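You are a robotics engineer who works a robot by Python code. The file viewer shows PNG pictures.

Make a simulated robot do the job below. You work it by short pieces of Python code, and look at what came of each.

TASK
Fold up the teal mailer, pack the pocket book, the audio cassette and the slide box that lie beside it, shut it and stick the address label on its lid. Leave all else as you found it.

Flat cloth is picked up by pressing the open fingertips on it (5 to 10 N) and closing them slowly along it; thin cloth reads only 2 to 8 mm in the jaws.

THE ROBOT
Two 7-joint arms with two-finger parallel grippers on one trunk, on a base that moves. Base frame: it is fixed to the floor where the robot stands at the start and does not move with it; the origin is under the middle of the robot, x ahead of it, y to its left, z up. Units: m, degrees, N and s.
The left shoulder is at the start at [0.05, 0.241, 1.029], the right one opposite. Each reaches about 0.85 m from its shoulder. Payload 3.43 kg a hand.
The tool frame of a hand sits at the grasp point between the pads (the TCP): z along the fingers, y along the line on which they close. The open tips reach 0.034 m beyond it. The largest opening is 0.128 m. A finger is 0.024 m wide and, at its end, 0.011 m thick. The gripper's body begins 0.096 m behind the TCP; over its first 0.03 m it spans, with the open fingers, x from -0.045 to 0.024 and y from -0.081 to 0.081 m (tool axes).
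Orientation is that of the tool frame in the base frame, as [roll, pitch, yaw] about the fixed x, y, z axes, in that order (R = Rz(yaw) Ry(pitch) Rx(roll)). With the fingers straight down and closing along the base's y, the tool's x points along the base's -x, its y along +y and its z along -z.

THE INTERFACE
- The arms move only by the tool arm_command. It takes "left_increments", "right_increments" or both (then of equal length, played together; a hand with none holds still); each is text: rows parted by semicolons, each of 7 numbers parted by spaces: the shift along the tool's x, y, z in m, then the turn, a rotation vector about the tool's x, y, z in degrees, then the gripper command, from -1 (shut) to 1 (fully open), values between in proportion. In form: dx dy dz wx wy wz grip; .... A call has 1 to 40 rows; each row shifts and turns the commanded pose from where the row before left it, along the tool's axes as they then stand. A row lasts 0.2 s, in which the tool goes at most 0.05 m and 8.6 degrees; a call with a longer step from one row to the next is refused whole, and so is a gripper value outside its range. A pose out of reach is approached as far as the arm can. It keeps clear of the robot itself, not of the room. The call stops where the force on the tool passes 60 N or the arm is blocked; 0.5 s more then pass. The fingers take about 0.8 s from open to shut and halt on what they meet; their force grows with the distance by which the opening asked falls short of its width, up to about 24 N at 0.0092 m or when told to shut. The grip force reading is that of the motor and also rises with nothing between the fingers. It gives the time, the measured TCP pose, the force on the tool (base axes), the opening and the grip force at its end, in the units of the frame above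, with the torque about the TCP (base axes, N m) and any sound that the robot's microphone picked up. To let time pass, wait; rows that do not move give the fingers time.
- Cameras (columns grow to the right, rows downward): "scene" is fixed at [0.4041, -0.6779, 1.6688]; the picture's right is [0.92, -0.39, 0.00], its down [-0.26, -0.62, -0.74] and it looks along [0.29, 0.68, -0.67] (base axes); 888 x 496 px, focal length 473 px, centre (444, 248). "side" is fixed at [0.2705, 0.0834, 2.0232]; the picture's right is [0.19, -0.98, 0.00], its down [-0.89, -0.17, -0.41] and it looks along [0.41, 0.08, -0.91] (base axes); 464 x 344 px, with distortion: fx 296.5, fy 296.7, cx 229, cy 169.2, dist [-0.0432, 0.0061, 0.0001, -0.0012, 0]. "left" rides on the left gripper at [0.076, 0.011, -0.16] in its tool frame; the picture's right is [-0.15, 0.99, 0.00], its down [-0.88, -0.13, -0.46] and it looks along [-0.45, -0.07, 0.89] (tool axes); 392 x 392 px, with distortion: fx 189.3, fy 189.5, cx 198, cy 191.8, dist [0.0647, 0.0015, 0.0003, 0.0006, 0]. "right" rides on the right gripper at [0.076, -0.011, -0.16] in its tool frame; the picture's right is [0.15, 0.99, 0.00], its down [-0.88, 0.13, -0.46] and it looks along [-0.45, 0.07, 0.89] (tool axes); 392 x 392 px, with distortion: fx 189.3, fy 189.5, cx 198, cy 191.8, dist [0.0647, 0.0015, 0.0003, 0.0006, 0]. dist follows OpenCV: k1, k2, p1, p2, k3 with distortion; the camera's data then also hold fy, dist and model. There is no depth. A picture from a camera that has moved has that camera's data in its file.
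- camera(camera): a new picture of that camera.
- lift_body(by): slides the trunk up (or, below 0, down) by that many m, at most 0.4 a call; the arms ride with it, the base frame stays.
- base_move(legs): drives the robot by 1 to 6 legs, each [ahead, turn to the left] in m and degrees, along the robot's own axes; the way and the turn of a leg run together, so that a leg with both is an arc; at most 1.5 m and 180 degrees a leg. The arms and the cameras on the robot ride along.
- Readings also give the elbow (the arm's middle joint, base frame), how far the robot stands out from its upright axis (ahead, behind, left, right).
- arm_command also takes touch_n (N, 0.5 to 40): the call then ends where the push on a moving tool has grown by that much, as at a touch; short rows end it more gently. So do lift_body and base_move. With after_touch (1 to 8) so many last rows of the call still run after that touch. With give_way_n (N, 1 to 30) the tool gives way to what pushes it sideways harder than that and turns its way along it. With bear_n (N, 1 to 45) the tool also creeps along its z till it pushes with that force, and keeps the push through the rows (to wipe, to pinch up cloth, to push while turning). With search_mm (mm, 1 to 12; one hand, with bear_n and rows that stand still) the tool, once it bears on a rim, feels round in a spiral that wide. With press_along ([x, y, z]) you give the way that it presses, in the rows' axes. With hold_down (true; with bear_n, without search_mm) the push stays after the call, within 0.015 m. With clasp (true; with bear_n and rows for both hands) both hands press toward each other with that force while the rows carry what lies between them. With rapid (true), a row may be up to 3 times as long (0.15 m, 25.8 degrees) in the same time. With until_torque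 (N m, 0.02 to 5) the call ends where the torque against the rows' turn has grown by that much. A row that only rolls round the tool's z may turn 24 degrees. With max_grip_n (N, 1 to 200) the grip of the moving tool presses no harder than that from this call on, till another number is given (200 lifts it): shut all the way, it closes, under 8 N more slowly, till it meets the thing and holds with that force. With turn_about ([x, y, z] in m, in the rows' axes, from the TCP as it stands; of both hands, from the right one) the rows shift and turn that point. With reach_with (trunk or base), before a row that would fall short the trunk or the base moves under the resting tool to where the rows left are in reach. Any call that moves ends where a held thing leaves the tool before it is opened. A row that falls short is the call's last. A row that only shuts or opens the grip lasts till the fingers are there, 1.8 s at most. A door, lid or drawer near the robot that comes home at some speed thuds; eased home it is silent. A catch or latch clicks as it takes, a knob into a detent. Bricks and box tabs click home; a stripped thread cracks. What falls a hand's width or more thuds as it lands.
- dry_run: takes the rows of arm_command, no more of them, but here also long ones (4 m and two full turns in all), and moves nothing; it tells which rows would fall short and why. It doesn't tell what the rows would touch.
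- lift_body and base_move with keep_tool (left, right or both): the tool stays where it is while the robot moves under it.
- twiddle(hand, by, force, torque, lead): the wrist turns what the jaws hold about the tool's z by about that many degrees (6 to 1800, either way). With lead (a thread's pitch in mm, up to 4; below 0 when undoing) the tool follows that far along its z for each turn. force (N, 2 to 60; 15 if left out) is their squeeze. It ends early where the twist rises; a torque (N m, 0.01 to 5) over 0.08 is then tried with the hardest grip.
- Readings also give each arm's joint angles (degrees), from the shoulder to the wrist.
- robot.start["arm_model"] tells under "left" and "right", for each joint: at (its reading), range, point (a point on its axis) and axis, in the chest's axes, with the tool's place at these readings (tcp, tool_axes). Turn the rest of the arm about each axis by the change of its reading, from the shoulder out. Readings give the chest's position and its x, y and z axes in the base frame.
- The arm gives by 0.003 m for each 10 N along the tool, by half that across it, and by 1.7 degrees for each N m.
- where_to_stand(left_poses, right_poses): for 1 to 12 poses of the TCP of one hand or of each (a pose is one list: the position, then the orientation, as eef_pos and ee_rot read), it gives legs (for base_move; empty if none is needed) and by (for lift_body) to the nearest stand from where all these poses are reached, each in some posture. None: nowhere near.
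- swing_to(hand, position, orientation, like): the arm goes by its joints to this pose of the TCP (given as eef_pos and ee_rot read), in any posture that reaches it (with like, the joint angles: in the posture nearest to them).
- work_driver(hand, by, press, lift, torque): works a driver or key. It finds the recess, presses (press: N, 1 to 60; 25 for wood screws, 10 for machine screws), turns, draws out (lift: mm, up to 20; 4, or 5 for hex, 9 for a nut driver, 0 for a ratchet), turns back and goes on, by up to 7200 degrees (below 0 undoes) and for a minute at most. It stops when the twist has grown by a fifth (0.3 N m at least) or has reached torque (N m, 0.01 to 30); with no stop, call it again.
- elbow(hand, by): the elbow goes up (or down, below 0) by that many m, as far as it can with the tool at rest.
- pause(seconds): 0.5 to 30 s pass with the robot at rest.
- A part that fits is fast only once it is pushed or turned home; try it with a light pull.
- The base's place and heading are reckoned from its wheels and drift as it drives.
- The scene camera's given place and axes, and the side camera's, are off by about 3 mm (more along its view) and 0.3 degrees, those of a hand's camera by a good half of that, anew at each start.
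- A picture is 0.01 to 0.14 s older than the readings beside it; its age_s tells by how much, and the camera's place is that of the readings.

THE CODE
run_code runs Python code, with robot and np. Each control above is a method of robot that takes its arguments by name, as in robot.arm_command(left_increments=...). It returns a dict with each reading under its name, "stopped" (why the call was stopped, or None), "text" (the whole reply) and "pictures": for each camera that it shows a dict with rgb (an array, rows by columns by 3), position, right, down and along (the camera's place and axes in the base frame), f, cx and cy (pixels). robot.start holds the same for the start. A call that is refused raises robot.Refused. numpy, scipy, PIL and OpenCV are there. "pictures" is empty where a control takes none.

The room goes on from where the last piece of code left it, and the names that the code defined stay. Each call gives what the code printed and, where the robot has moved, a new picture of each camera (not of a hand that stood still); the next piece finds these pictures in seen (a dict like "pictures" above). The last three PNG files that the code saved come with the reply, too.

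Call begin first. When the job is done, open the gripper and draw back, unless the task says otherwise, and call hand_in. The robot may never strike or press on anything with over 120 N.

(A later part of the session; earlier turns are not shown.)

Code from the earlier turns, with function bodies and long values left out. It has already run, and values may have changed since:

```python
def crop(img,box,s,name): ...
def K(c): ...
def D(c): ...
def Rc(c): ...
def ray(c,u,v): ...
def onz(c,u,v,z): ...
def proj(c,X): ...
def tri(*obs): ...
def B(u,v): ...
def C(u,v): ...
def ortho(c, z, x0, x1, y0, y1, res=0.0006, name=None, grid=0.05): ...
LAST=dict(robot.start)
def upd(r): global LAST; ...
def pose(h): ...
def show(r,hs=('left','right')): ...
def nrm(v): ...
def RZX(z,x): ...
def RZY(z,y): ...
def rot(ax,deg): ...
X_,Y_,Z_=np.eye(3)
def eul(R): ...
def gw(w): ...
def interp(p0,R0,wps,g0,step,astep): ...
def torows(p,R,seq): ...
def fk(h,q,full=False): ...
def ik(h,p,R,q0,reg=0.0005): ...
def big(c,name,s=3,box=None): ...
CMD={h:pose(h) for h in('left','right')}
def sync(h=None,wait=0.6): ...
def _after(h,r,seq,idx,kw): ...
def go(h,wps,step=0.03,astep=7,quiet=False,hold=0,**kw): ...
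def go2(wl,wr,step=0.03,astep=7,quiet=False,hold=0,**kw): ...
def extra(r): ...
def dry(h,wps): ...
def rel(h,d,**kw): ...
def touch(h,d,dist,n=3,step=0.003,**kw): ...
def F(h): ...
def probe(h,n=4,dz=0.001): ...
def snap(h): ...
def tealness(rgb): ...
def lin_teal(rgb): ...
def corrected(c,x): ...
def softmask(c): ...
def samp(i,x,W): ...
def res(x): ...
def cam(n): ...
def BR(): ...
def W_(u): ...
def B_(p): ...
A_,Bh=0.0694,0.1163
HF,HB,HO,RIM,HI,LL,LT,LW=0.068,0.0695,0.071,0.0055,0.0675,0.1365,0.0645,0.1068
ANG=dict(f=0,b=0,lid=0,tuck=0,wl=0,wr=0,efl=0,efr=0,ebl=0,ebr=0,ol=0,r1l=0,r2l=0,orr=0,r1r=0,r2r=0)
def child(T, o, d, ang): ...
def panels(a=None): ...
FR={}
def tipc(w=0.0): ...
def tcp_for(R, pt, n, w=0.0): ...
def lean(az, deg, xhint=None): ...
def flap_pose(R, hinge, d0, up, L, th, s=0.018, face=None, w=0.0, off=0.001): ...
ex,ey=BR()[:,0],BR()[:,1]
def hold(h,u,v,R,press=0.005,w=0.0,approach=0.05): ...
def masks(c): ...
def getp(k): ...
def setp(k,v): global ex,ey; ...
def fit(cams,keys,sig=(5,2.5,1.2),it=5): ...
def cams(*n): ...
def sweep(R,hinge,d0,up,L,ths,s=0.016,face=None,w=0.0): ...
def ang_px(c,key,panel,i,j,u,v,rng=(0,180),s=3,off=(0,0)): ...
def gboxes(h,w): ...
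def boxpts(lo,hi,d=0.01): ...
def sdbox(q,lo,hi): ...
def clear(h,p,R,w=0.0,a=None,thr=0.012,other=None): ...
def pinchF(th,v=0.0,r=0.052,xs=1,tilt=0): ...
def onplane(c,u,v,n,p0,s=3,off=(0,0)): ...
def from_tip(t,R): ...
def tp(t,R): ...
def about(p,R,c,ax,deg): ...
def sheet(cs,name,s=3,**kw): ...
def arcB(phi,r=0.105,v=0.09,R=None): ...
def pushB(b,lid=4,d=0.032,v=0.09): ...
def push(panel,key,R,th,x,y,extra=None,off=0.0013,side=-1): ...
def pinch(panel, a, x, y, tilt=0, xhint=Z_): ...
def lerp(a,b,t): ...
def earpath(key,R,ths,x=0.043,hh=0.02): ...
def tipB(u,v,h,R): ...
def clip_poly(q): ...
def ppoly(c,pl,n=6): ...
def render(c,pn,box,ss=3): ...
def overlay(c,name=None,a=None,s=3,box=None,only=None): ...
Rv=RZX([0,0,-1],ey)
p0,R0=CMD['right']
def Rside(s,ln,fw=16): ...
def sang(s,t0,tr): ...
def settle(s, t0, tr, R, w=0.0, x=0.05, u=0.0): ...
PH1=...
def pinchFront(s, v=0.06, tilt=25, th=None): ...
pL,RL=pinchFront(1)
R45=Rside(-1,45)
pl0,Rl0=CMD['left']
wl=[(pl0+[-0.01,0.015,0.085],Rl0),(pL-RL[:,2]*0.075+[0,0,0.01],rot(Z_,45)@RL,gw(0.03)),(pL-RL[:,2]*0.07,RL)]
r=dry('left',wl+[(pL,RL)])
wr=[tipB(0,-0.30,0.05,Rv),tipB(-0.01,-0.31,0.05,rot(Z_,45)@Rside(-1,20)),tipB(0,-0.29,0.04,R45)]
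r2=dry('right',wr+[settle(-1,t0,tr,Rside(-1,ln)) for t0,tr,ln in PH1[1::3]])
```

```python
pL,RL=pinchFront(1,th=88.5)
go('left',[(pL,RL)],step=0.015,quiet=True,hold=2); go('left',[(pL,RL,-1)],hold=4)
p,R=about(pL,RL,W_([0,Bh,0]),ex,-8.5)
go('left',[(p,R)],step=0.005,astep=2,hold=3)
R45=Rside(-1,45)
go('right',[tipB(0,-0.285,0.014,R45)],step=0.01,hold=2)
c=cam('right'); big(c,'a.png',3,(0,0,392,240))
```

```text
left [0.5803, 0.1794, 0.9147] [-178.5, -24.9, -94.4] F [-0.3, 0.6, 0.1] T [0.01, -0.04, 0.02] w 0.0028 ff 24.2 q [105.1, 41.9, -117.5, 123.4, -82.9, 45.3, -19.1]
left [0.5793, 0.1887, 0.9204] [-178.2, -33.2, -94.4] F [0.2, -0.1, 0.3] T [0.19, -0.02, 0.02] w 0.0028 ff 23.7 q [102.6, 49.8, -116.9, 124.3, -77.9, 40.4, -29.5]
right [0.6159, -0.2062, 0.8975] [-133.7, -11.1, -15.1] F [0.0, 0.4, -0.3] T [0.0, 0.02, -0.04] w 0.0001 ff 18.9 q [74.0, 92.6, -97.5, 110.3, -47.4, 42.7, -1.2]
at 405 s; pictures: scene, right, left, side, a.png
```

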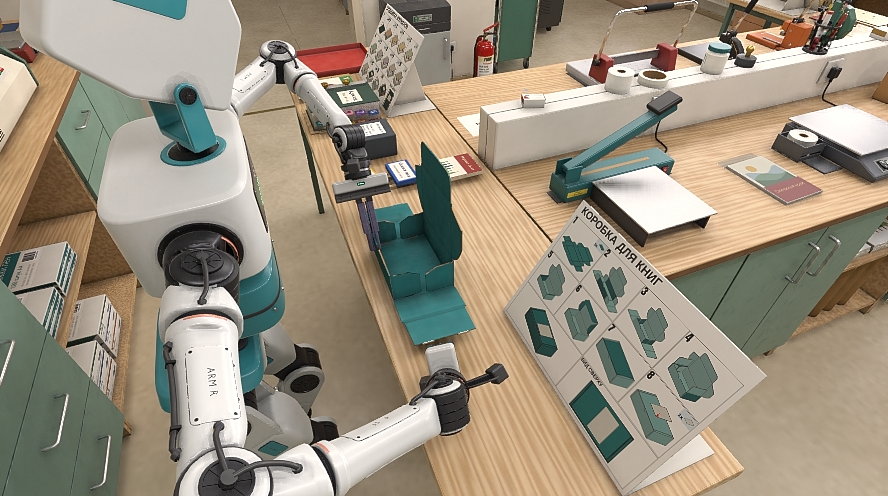

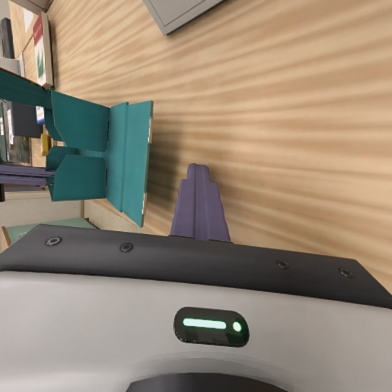

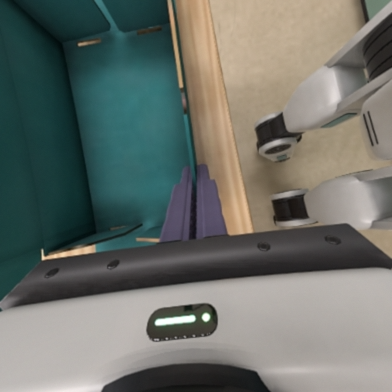

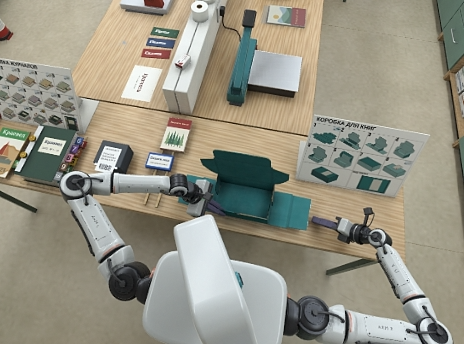

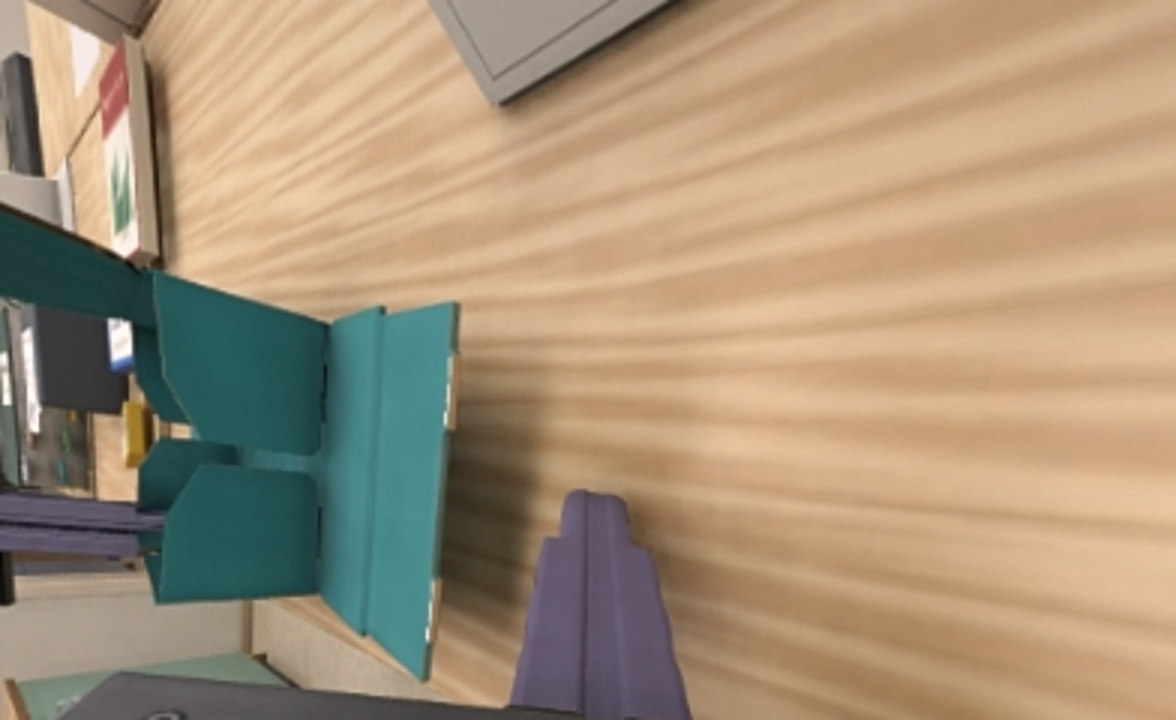

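```python
print(B_(onplane(c,443,505,ey,W_([0,-0.257,0]))))
go('right',[tipB(0,-0.247,0.014,R45)],step=0.008,hold=1,quiet=True)
go('left',[(pL+[0,0,-0.0005],RL)],step=0.005,astep=2,hold=2)
big(cam('right'),'b.png',3,(0,0,392,240))
path=[settle(-1,t0,tr,Rside(-1,ln)) for t0,tr,ln in PH1]
go('right',path[1:6],step=0.008,hold=2); show(LAST,('left',))
ANG.update(sang(-1,46,32)); cs=cams(); sheet(cs,'a.png')
```

```text
[-0.0004 -0.257   0.0579]
left [0.5786, 0.1803, 0.9151] [-178.2, -25.1, -94.1] F [0.2, 0.5, 3.1] T [0.07, -0.04, 0.0] w 0.0028 ff 24.3 q [105.9, 42.1, -118.1, 123.8, -83.0, 44.6, -18.5]
right [0.6234, -0.1106, 0.9831] [-133.7, -11.1, -15.1] F [-0.7, -1.5, -0.3] T [-0.03, -0.01, 0.01] w 0.0001 ff 19.3 q [79.4, 87.8, -86.6, 125.2, -65.8, 44.1, 34.4]
left [0.5786, 0.1802, 0.9151] [-178.2, -25.1, -94.2] F [0.3, 0.8, 5.3] T [0.07, 0.01, 0.05] w 0.0028 ff 24.1 q [105.9, 42.1, -118.1, 123.9, -83.1, 44.6, -18.6]
at 412 s; pictures: scene, right, left, side, b.png, a.png
```

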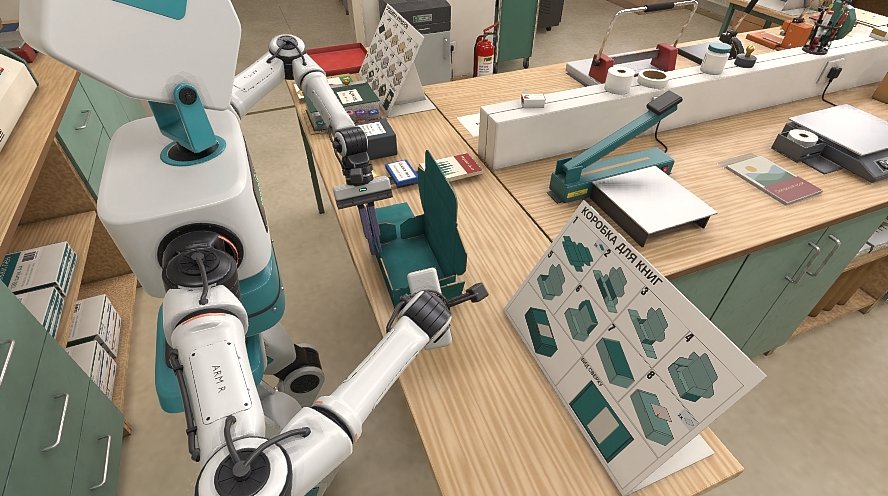

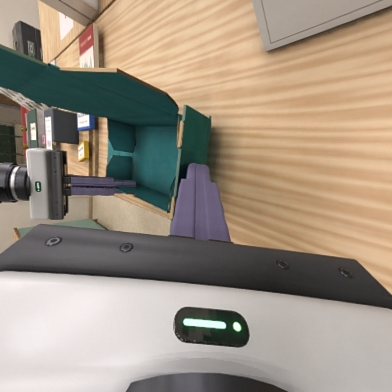

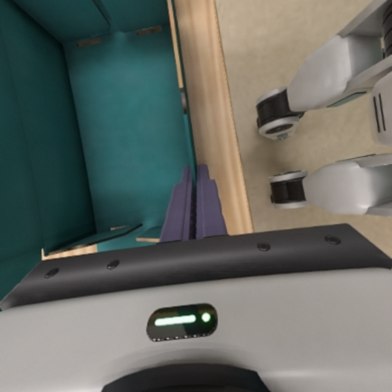

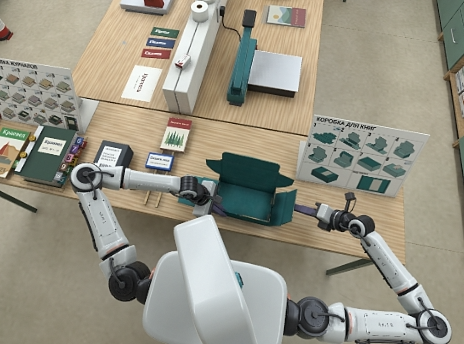

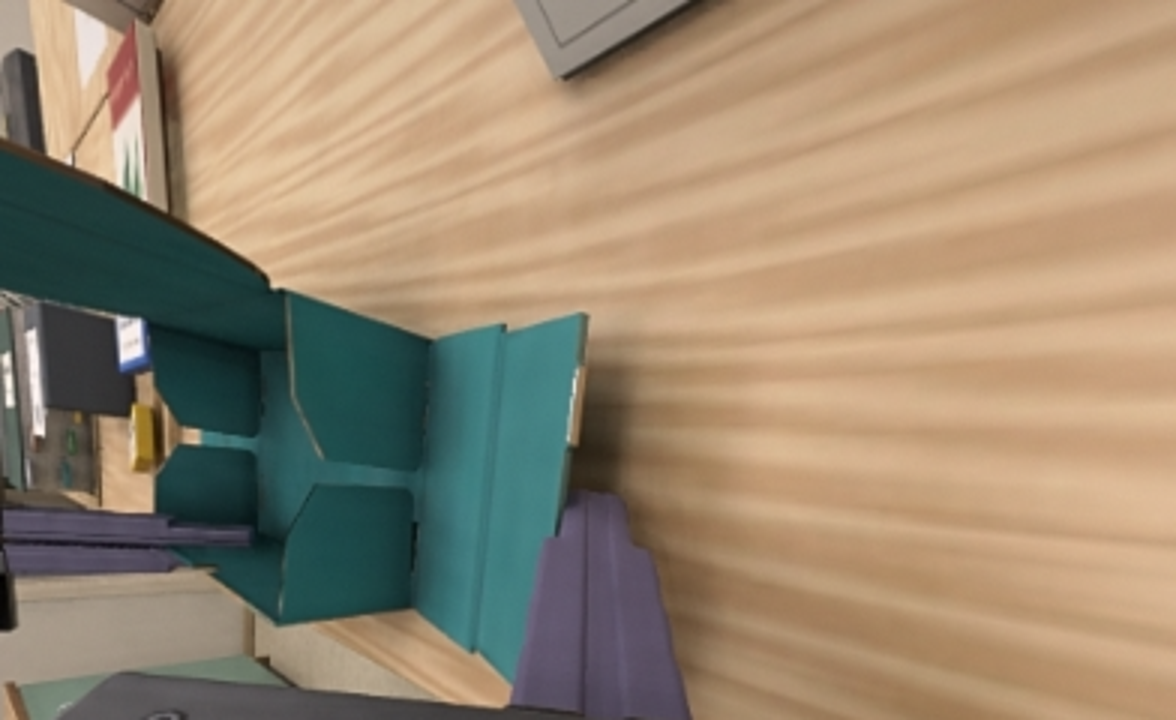

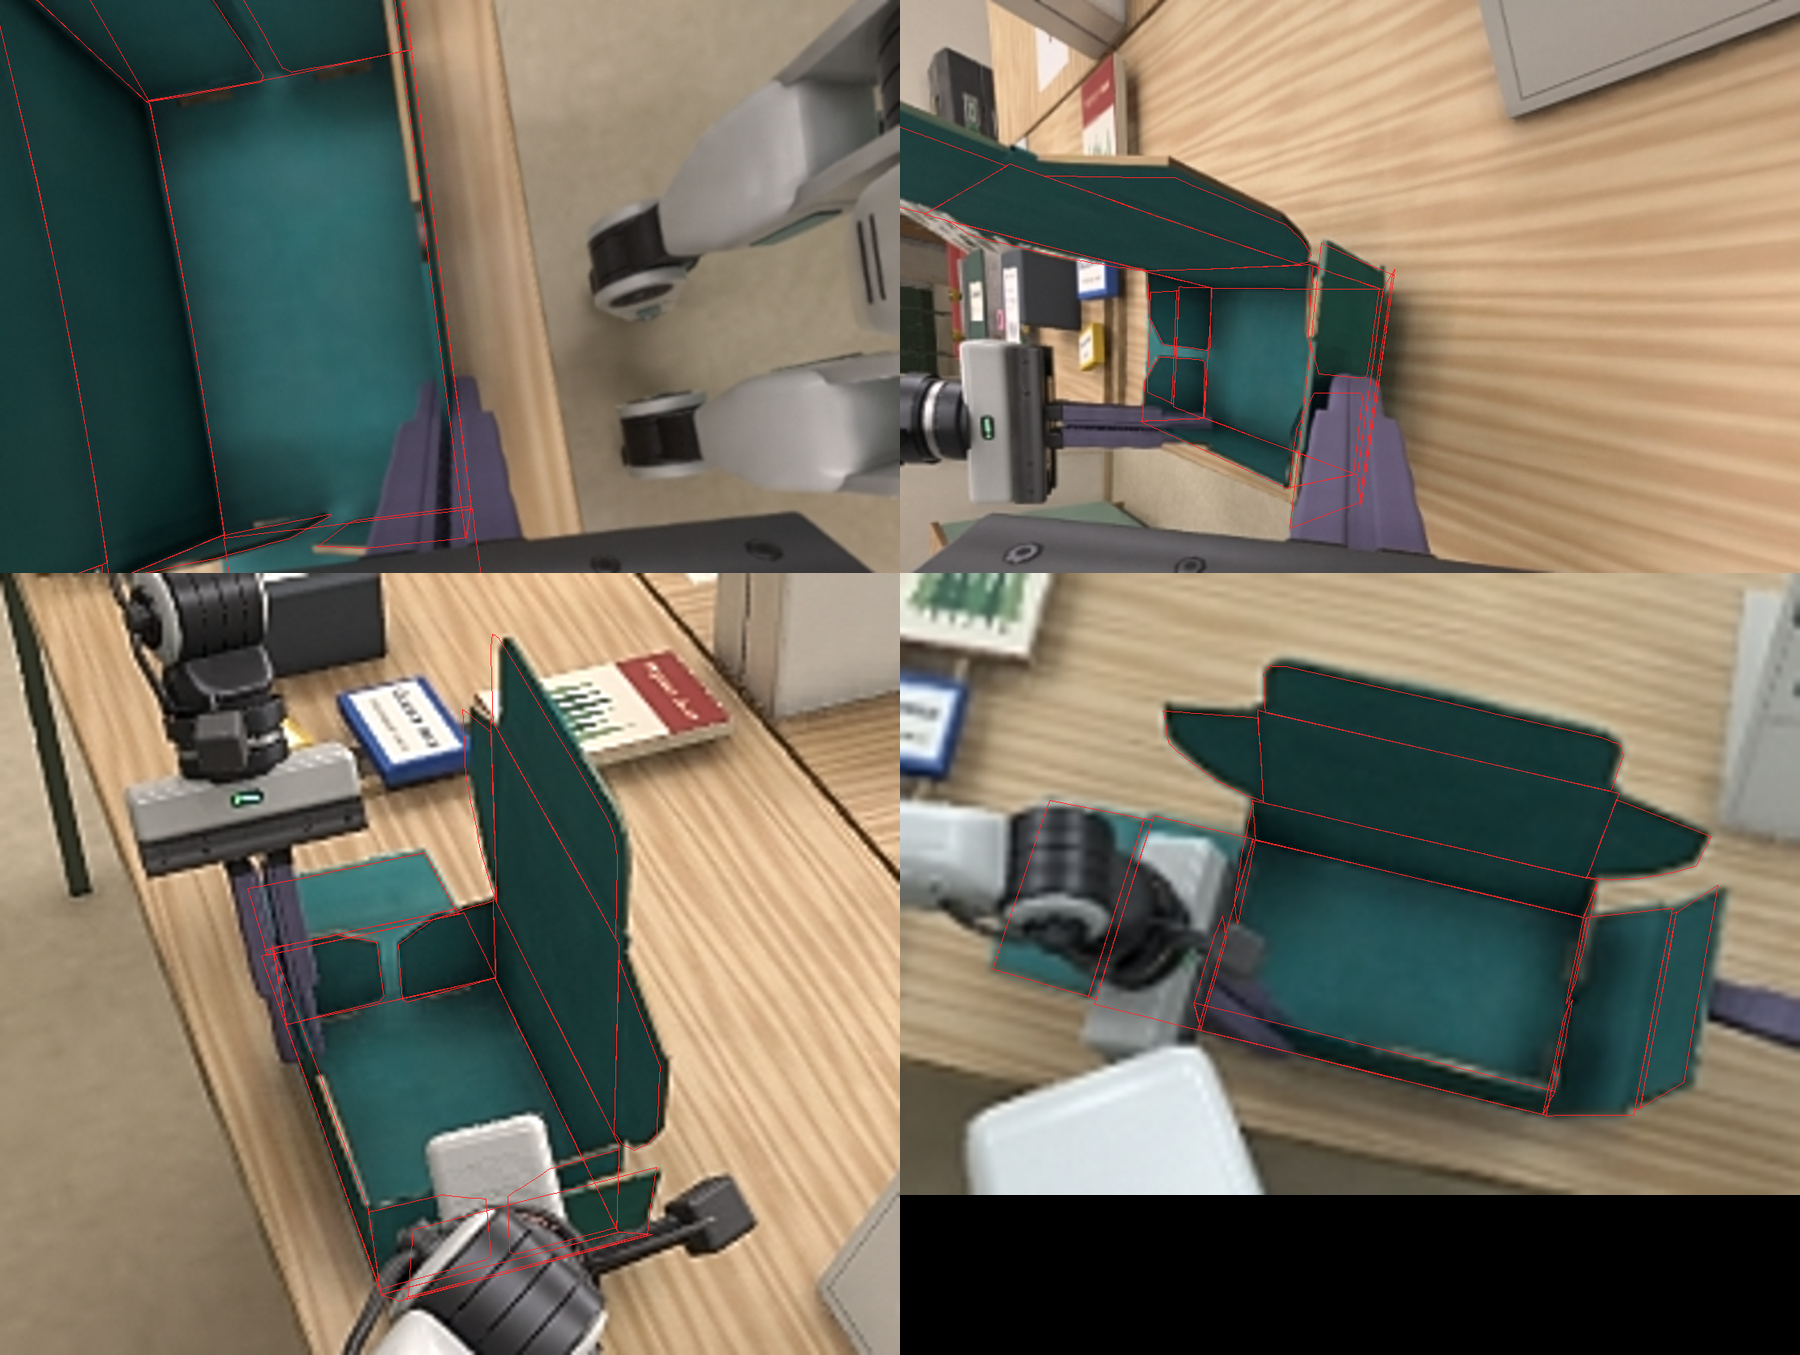

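```python
go('right',path[6:10],step=0.008,astep=5,hold=2)
ANG.update(sang(-1,77,52)); overlay(cam('right'),'b.png')
go('right',path[10:],step=0.008,astep=5,hold=2); show(LAST,('left',))
ANG.update(sang(-1,89,76)); ANG['b']=89; cs=cams(); sheet(cs,'a.png')
```

```text
right [0.6289, -0.0218, 1.0054] [-152.0, -14.4, -11.3] F [-0.3, -2.5, -1.2] T [-0.07, 0.0, -0.01] w 0.0001 ff 18.9 q [91.2, 62.7, -85.3, 131.1, -94.3, 64.0, 77.8]
right [0.6316, 0.0218, 0.9862] [-167.7, -15.4, -7.1] F [-0.2, -2.3, 1.8] T [-0.05, 0.01, 0.01] w 0.0001 ff 18.6 q [98.1, 41.8, -91.5, 125.6, -98.6, 77.6, 90.8]
left [0.5786, 0.1806, 0.915] [-178.0, -25.0, -94.2] F [-0.8, 1.7, 4.8] T [0.12, -0.03, 0.07] w 0.0028 ff 23.0 q [106.4, 42.2, -117.8, 124.0, -82.5, 45.1, -18.6]
at 417 s; pictures: scene, right, side, b.png, a.png
```

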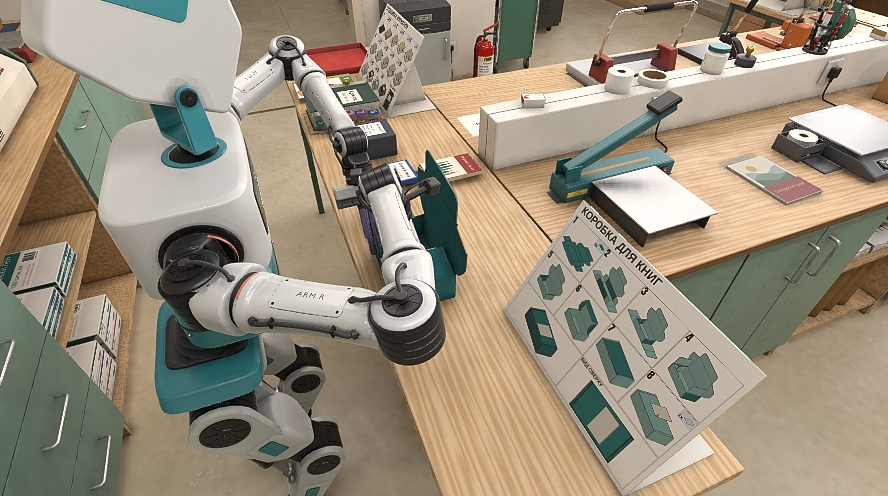

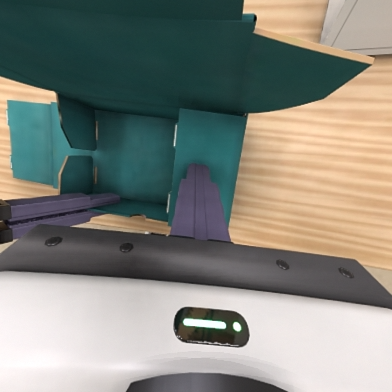

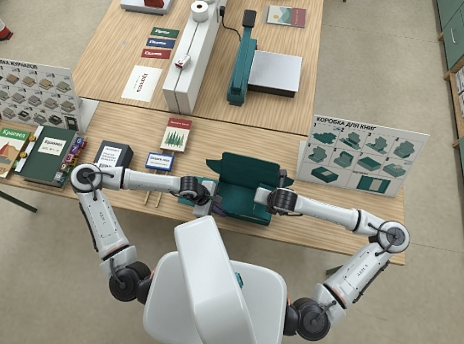

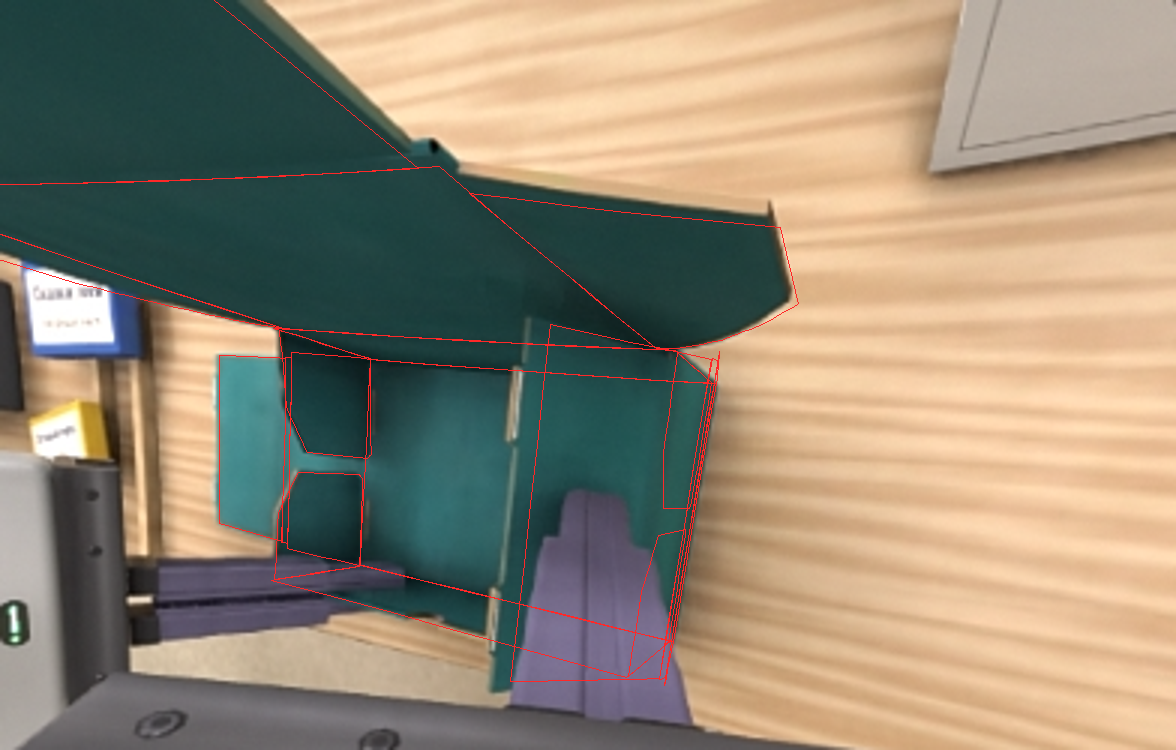

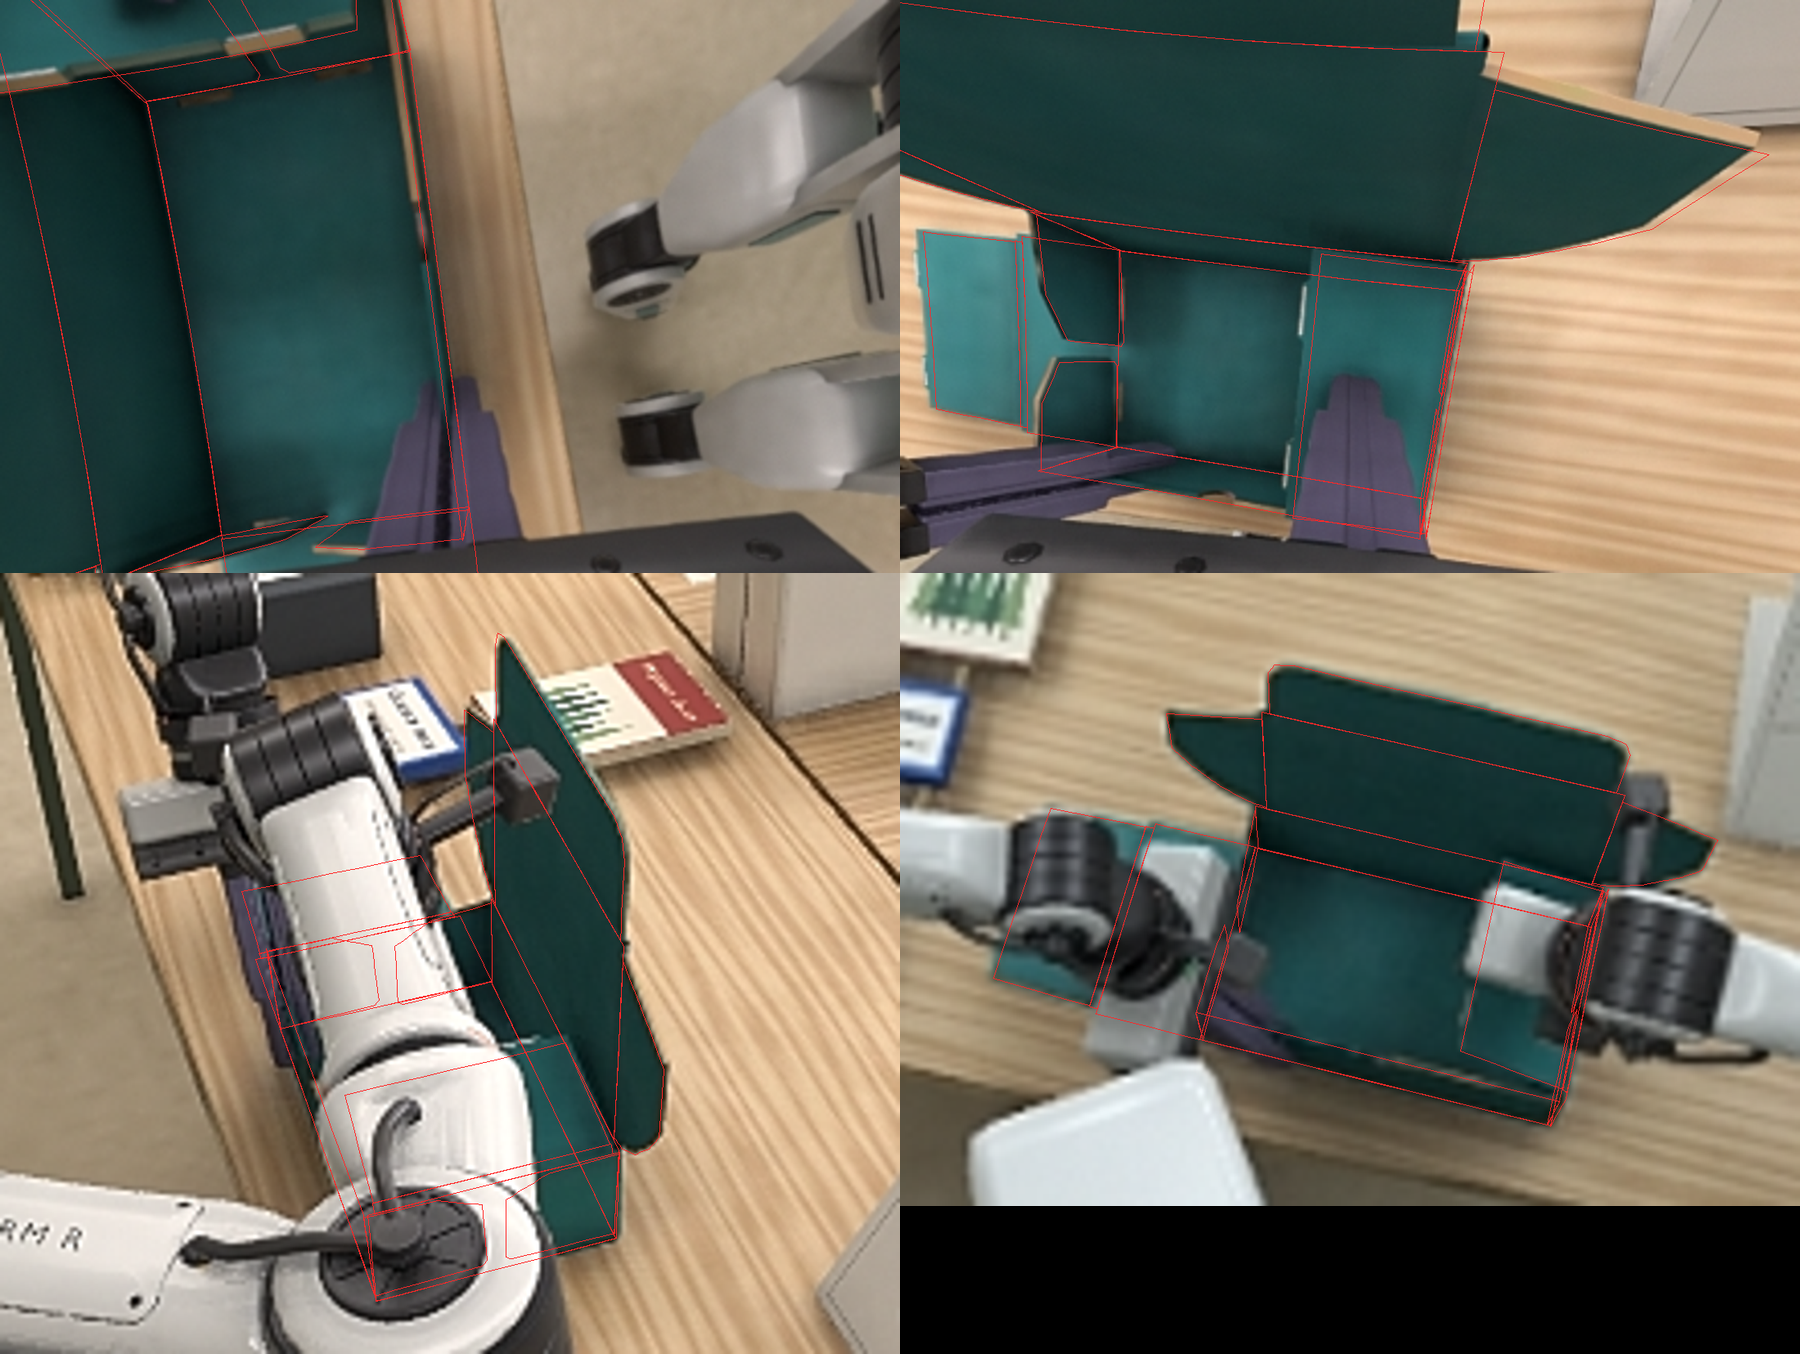

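```python
fit(cs,['x','y','yaw','b'],sig=(2,1.2))
def straddle(s,tr,ln,gap,x=0.05,fw=16):
    R=Rside(s,ln,fw); w=0.05
    for i in range(4):
        p,_,_=settle(s,90,tr,R,w,x); ko=-1 if (R[:,1]@ey)*s<0 else 1
        vo=B_(p+R@np.array([0,ko*w/2,0.034]))[1]*s; w=max(0.004,w+(Bh+0.0013+gap-vo))
    return p,R,gw(w)
PH2=[(84,7,0.010),(92,7,0.008),(102,6,0.005),(112,4,0.003),(122,2,0.002),(132,0,0.001),(142,0,0.001),(152,0,0.001),(160,0,0.001),(168,0,0.001)]
P2=[straddle(-1,*a) for a in PH2]
for a,(p,R,g) in zip(PH2,P2):
    w=(g+1)*0.064; print(a,round(w,4),B_(p+R[:,2]*0.034),clear('right',p,R,w,sang(-1,90,a[0]),thr=0.008,other=(*pose('left'),0)))
R7=Rside(-1,7)
go('right',[settle(-1,90,76,R7,w) for w in np.arange(0,0.061,0.006)],step=0.01,hold=2)
overlay(cam('right'),'b.png')
go('right',P2[:4],step=0.005,hold=3); show(LAST,('left',))
ANG.update(sang(-1,90,112)); sheet(cams('left','right'),'a.png')
```

```text
fit {'x': (647.9, 0.1), 'y': (104.2, 0.1), 'yaw': (-3.4, 0.0), 'b': (89.2, 0.1)} res 1271
(84, 7, 0.01) 0.0592 [-0.     -0.0982  0.0803] ['r2r/tip-1:1']
(92, 7, 0.008) 0.0584 [ 0.     -0.0966  0.0738] ['r2r/tip-1:1']
(102, 6, 0.005) 0.0555 [-0.     -0.095   0.0662] ['orr/tip1:6', 'r1r/tip1:7', 'r2r/tip-1:1']
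(112, 4, 0.003) 0.0522 [ 0.     -0.0946  0.0589] ['efr/tip1:6', 'orr/tip1:4', 'r1r/tip1:5', 'r2r/tip-1:2']
(122, 2, 0.002) 0.0485 [-0.     -0.0954  0.0517] ['efr/tip1:5', 'ebr/tip1:5', 'orr/tip1:3', 'r1r/tip1:4', 'r2r/tip-1:1']
(132, 0, 0.001) 0.0438 [-0.     -0.0967  0.0451] ['efr/tip1:4', 'ebr/tip1:4', 'orr/tip1:2', 'r1r/tip1:2', 'r2r/tip-1:1']
(142, 0, 0.001) 0.0387 [-0.     -0.0993  0.038 ] ['efr/tip1:4', 'ebr/tip1:4', 'orr/tip1:2', 'r1r/tip1:2', 'r2r/tip-1:1']
(152, 0, 0.001) 0.0323 [-0.     -0.1025  0.0317] ['efr/tip1:4', 'ebr/tip1:4', 'orr/tip1:2', 'r1r/tip1:2', 'r2r/tip-1:1']
(160, 0, 0.001) 0.0264 [ 0.     -0.1054  0.0275] ['efr/tip1:4', 'ebr/tip1:4', 'orr/tip1:2', 'r1r/tip1:2', 'r2r/tip-1:2']
(168, 0, 0.001) 0.0198 [-0.     -0.1087  0.0242] ['efr/tip1:4', 'ebr/tip1:4', 'orr/fin1:2', 'r1r/fin1:2', 'r2r/tip-1:1']
right [0.6341, -0.0009, 0.983] [-172.3, -15.9, -5.3] F [-0.2, 1.2, 1.6] T [0.09, 0.0, 0.01] w 0.0605 ff 0.2 q [98.7, 42.9, -92.5, 125.4, -98.4, 80.8, 88.0]
right [0.6327, 0.0074, 0.9529] [-175.8, -15.9, -5.0] F [-0.1, -0.4, 2.3] T [0.05, -0.03, -0.01] w 0.0517 ff 0.1 q [96.3, 38.4, -95.5, 124.1, -102.7, 81.9, 91.3]
left [0.5787, 0.1806, 0.915] [-178.0, -25.0, -94.2] F [0.2, 0.9, 4.5] T [0.12, -0.02, 0.08] w 0.0028 ff 23.9 q [106.4, 42.2, -117.8, 124.0, -82.5, 45.0, -18.7]
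at 422 s; pictures: scene, right, side, b.png, a.png
```

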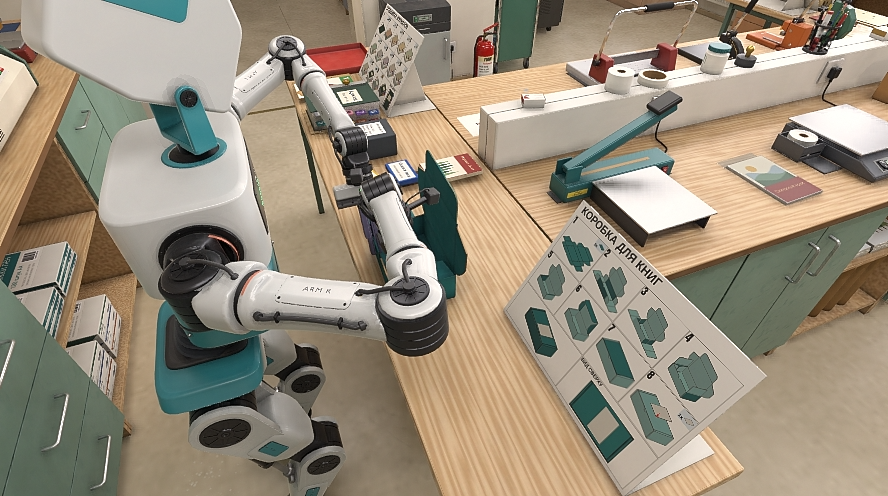

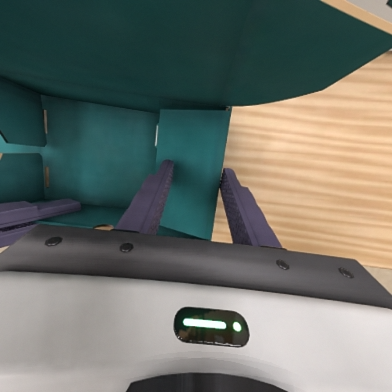

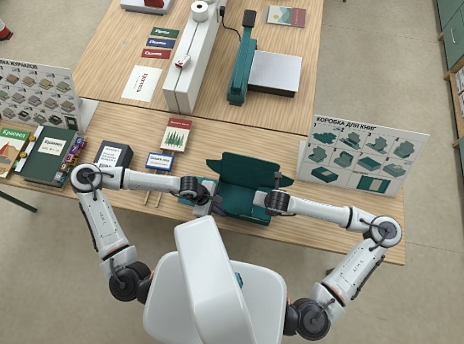

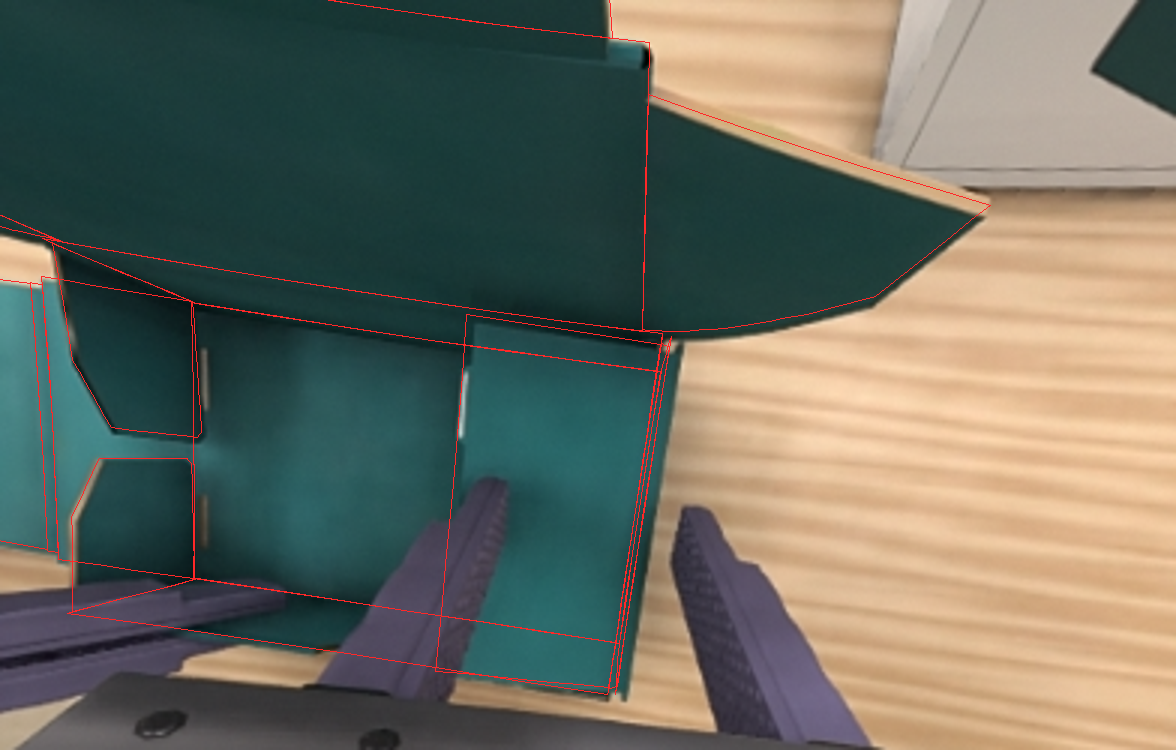

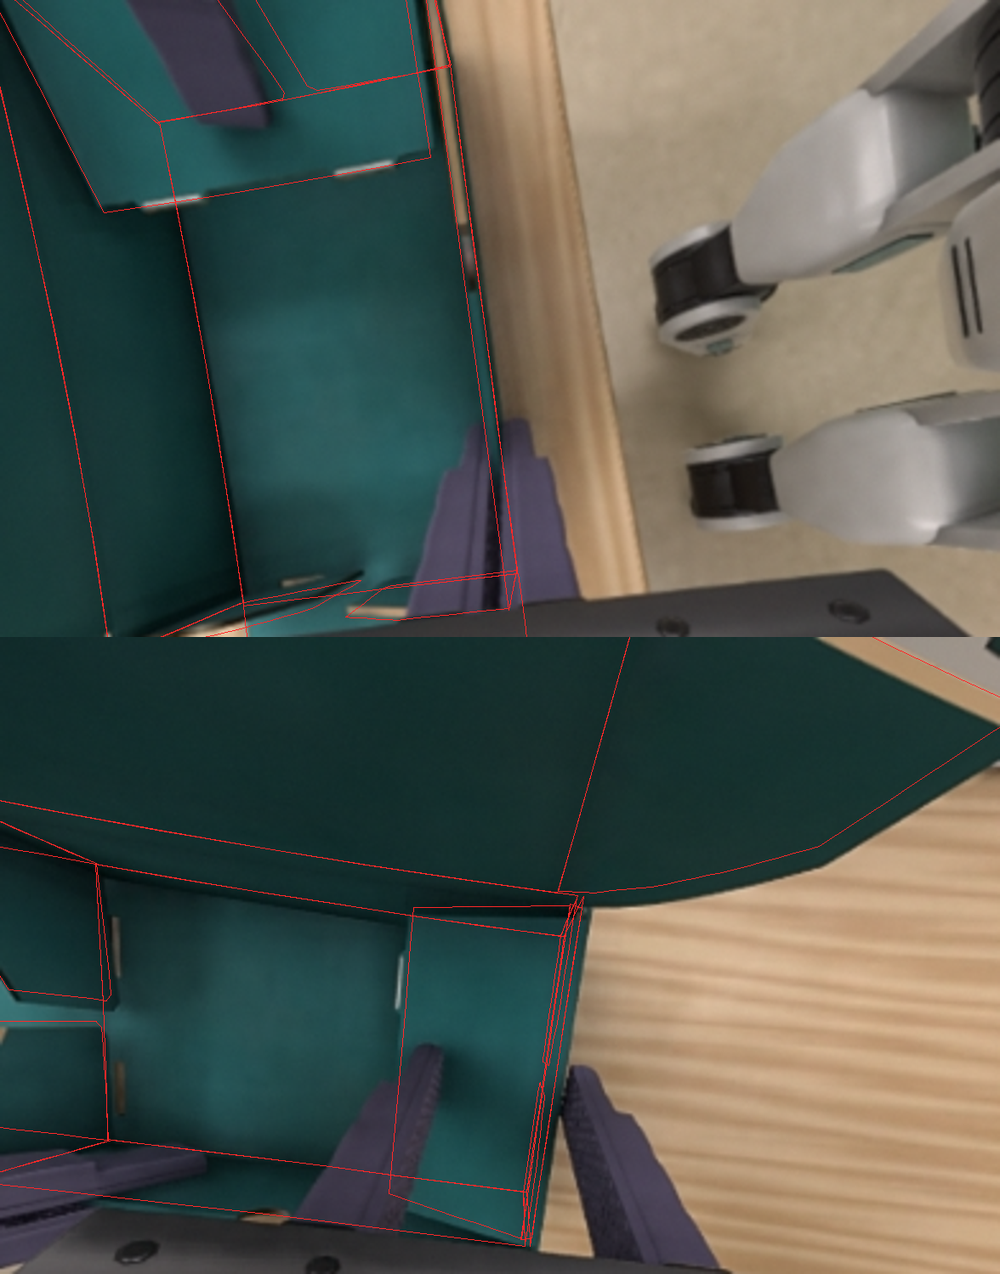

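```python
setp('y',102.2);setp('x',646)
P2=[straddle(-1,*a) for a in PH2]
for seg in (P2[4:7],P2[7:]):
    wp=[]
    for w in seg: wp+=[w,w]
    go('right',wp,step=0.005,hold=2); show(LAST,('left',))
ANG.update(sang(-1,90,168)); sheet(cams('left','right'),'a.png')
```

```text
right [0.6302, 0.0003, 0.9338] [179.6, -15.9, -3.6] F [-0.5, 0.0, 0.9] T [0.05, 0.0, 0.01] w 0.0388 ff 0.2 q [95.6, 35.6, -98.9, 123.2, -105.3, 83.6, 92.7]
STOPPED stopped in row 11 (right hand): the held thing left the tool; the commanded pose is now the measured one
left [0.5783, 0.1823, 0.9148] [-178.0, -25.1, -94.1] F [0.1, 0.1, -0.1] T [-0.02, 0.01, 0.0] w 0.0028 ff 24.2 q [106.2, 42.3, -118.0, 124.1, -82.9, 44.8, -18.5]
STOPPED stopped in row 11 (right hand): the held thing left the tool; the commanded pose is now the measured one
right [0.6311, -0.0043, 0.9193] [-179.4, -16.3, -3.5] F [-0.2, 1.5, 6.3] T [0.28, 0.03, -0.02] w 0.024 ff 10.7 q [93.8, 37.4, -100.0, 123.8, -108.1, 81.6, 92.0]
left [0.5782, 0.182, 0.9148] [-178.0, -25.1, -94.1] F [-0.5, -0.3, -1.1] T [0.05, -0.01, 0.05] w 0.0028 ff 23.7 q [106.1, 42.3, -118.0, 124.1, -83.1, 44.8, -18.4]
at 428 s; pictures: scene, right, side, a.png
```

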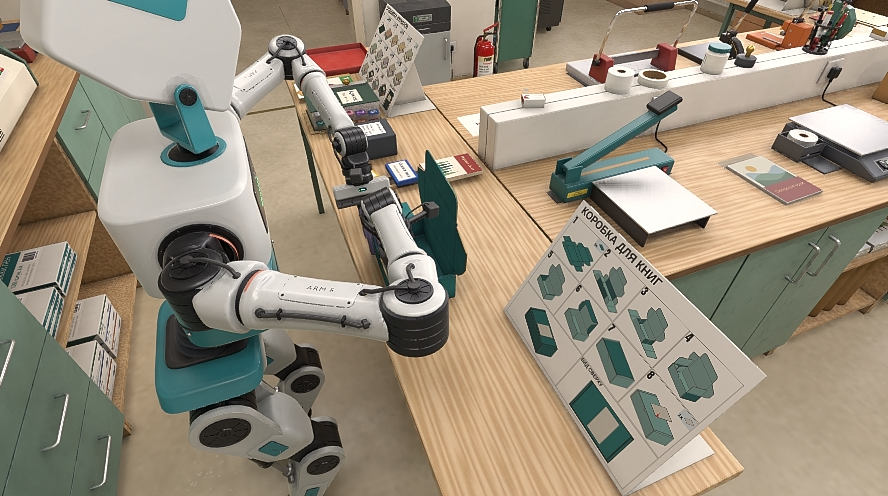

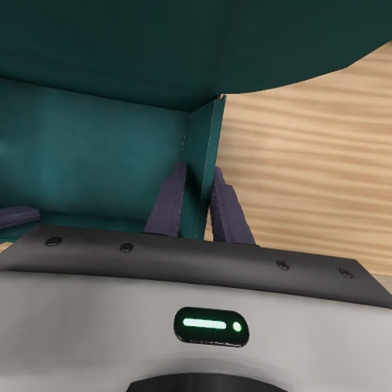

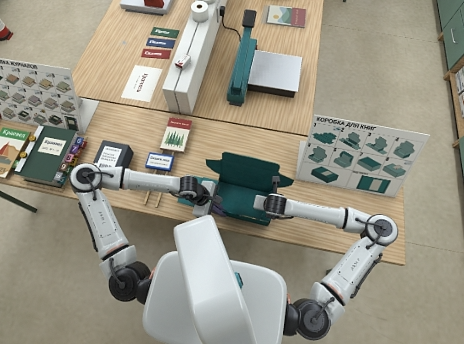

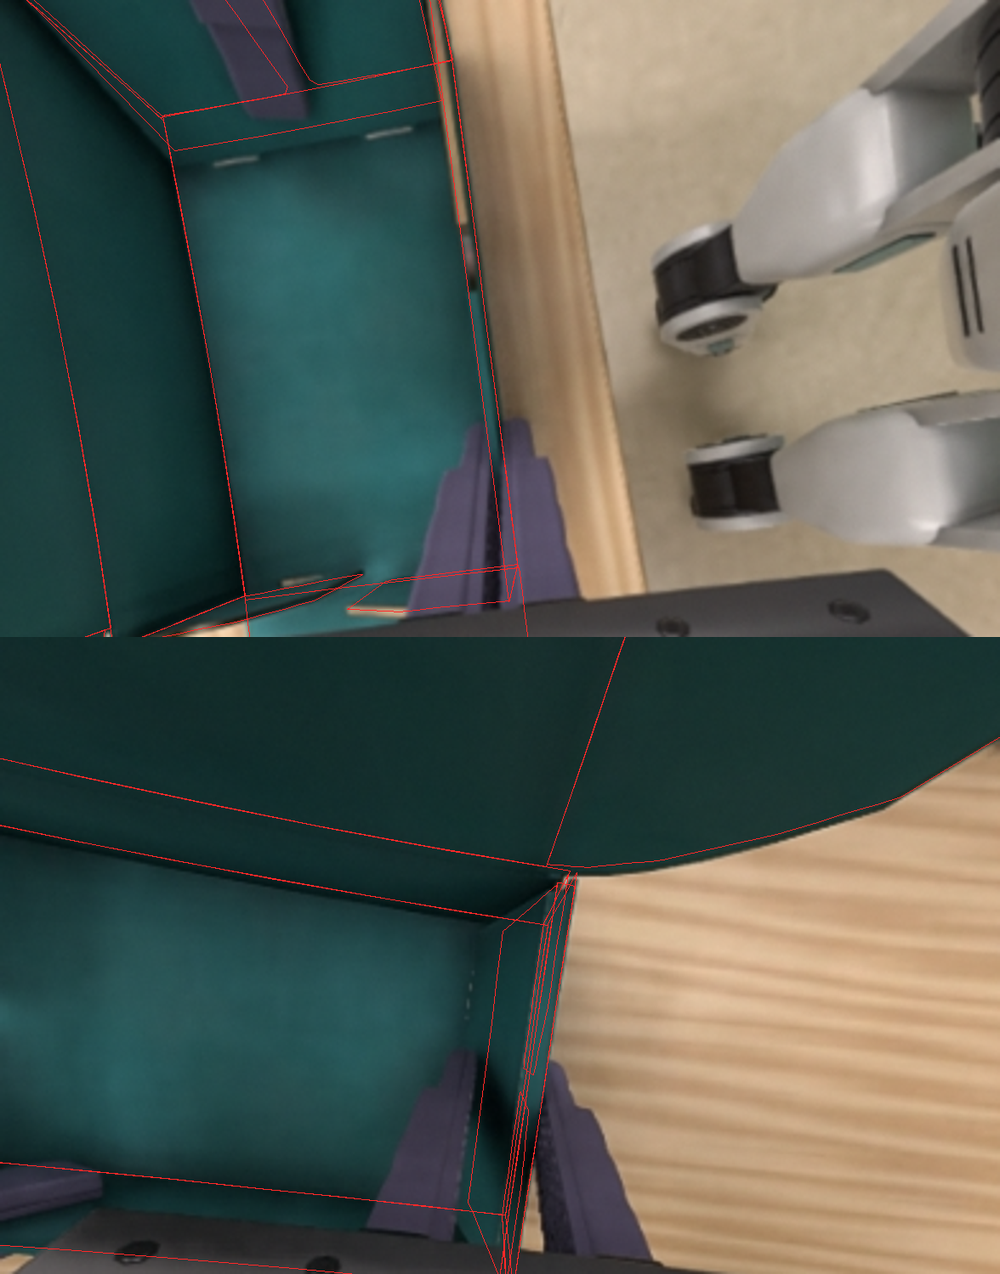

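```python
p,R=CMD['right']
go('right',[(p-ey*0.003+Z_*0.001,R,gw(0.012))]*3,hold=2); show(LAST,('left',))
go('right',[(p-ey*0.005+Z_*0.001,R,-1)]*3,hold=3); show(LAST,('left',))
ANG.update(sang(-1,90,180)); cs=cams('left','right'); big(cs[0],'a.png',4,(0,0,260,160)); big(cs[1],'b.png',4,(80,60,320,240))
```

```text
right [0.6314, -0.0064, 0.9198] [-178.6, -16.0, -3.9] F [-1.1, 1.2, 5.1] T [0.69, 0.09, -0.04] w 0.022 ff 22.8 q [93.7, 38.3, -99.9, 124.2, -108.2, 81.0, 91.7]
left [0.5784, 0.181, 0.9152] [-178.0, -25.2, -94.2] F [-1.1, -3.8, -0.3] T [0.05, -0.06, 0.03] w 0.0028 ff 24.1 q [106.1, 42.2, -118.0, 124.1, -83.0, 44.8, -18.4]
right [0.6307, -0.0064, 0.9207] [-178.5, -16.0, -4.0] F [0.6, 4.1, 5.2] T [0.74, 0.01, -0.08] w 0.0214 ff 21.7 q [93.7, 38.6, -99.8, 124.4, -108.2, 80.9, 91.7]
left [0.5784, 0.181, 0.9152] [-178.0, -25.2, -94.2] F [-0.3, -3.2, -0.7] T [0.05, 0.01, 0.01] w 0.0028 ff 24.3 q [106.1, 42.2, -118.0, 124.0, -83.0, 44.8, -18.4]
at 430 s; pictures: scene, side, a.png, b.png
```

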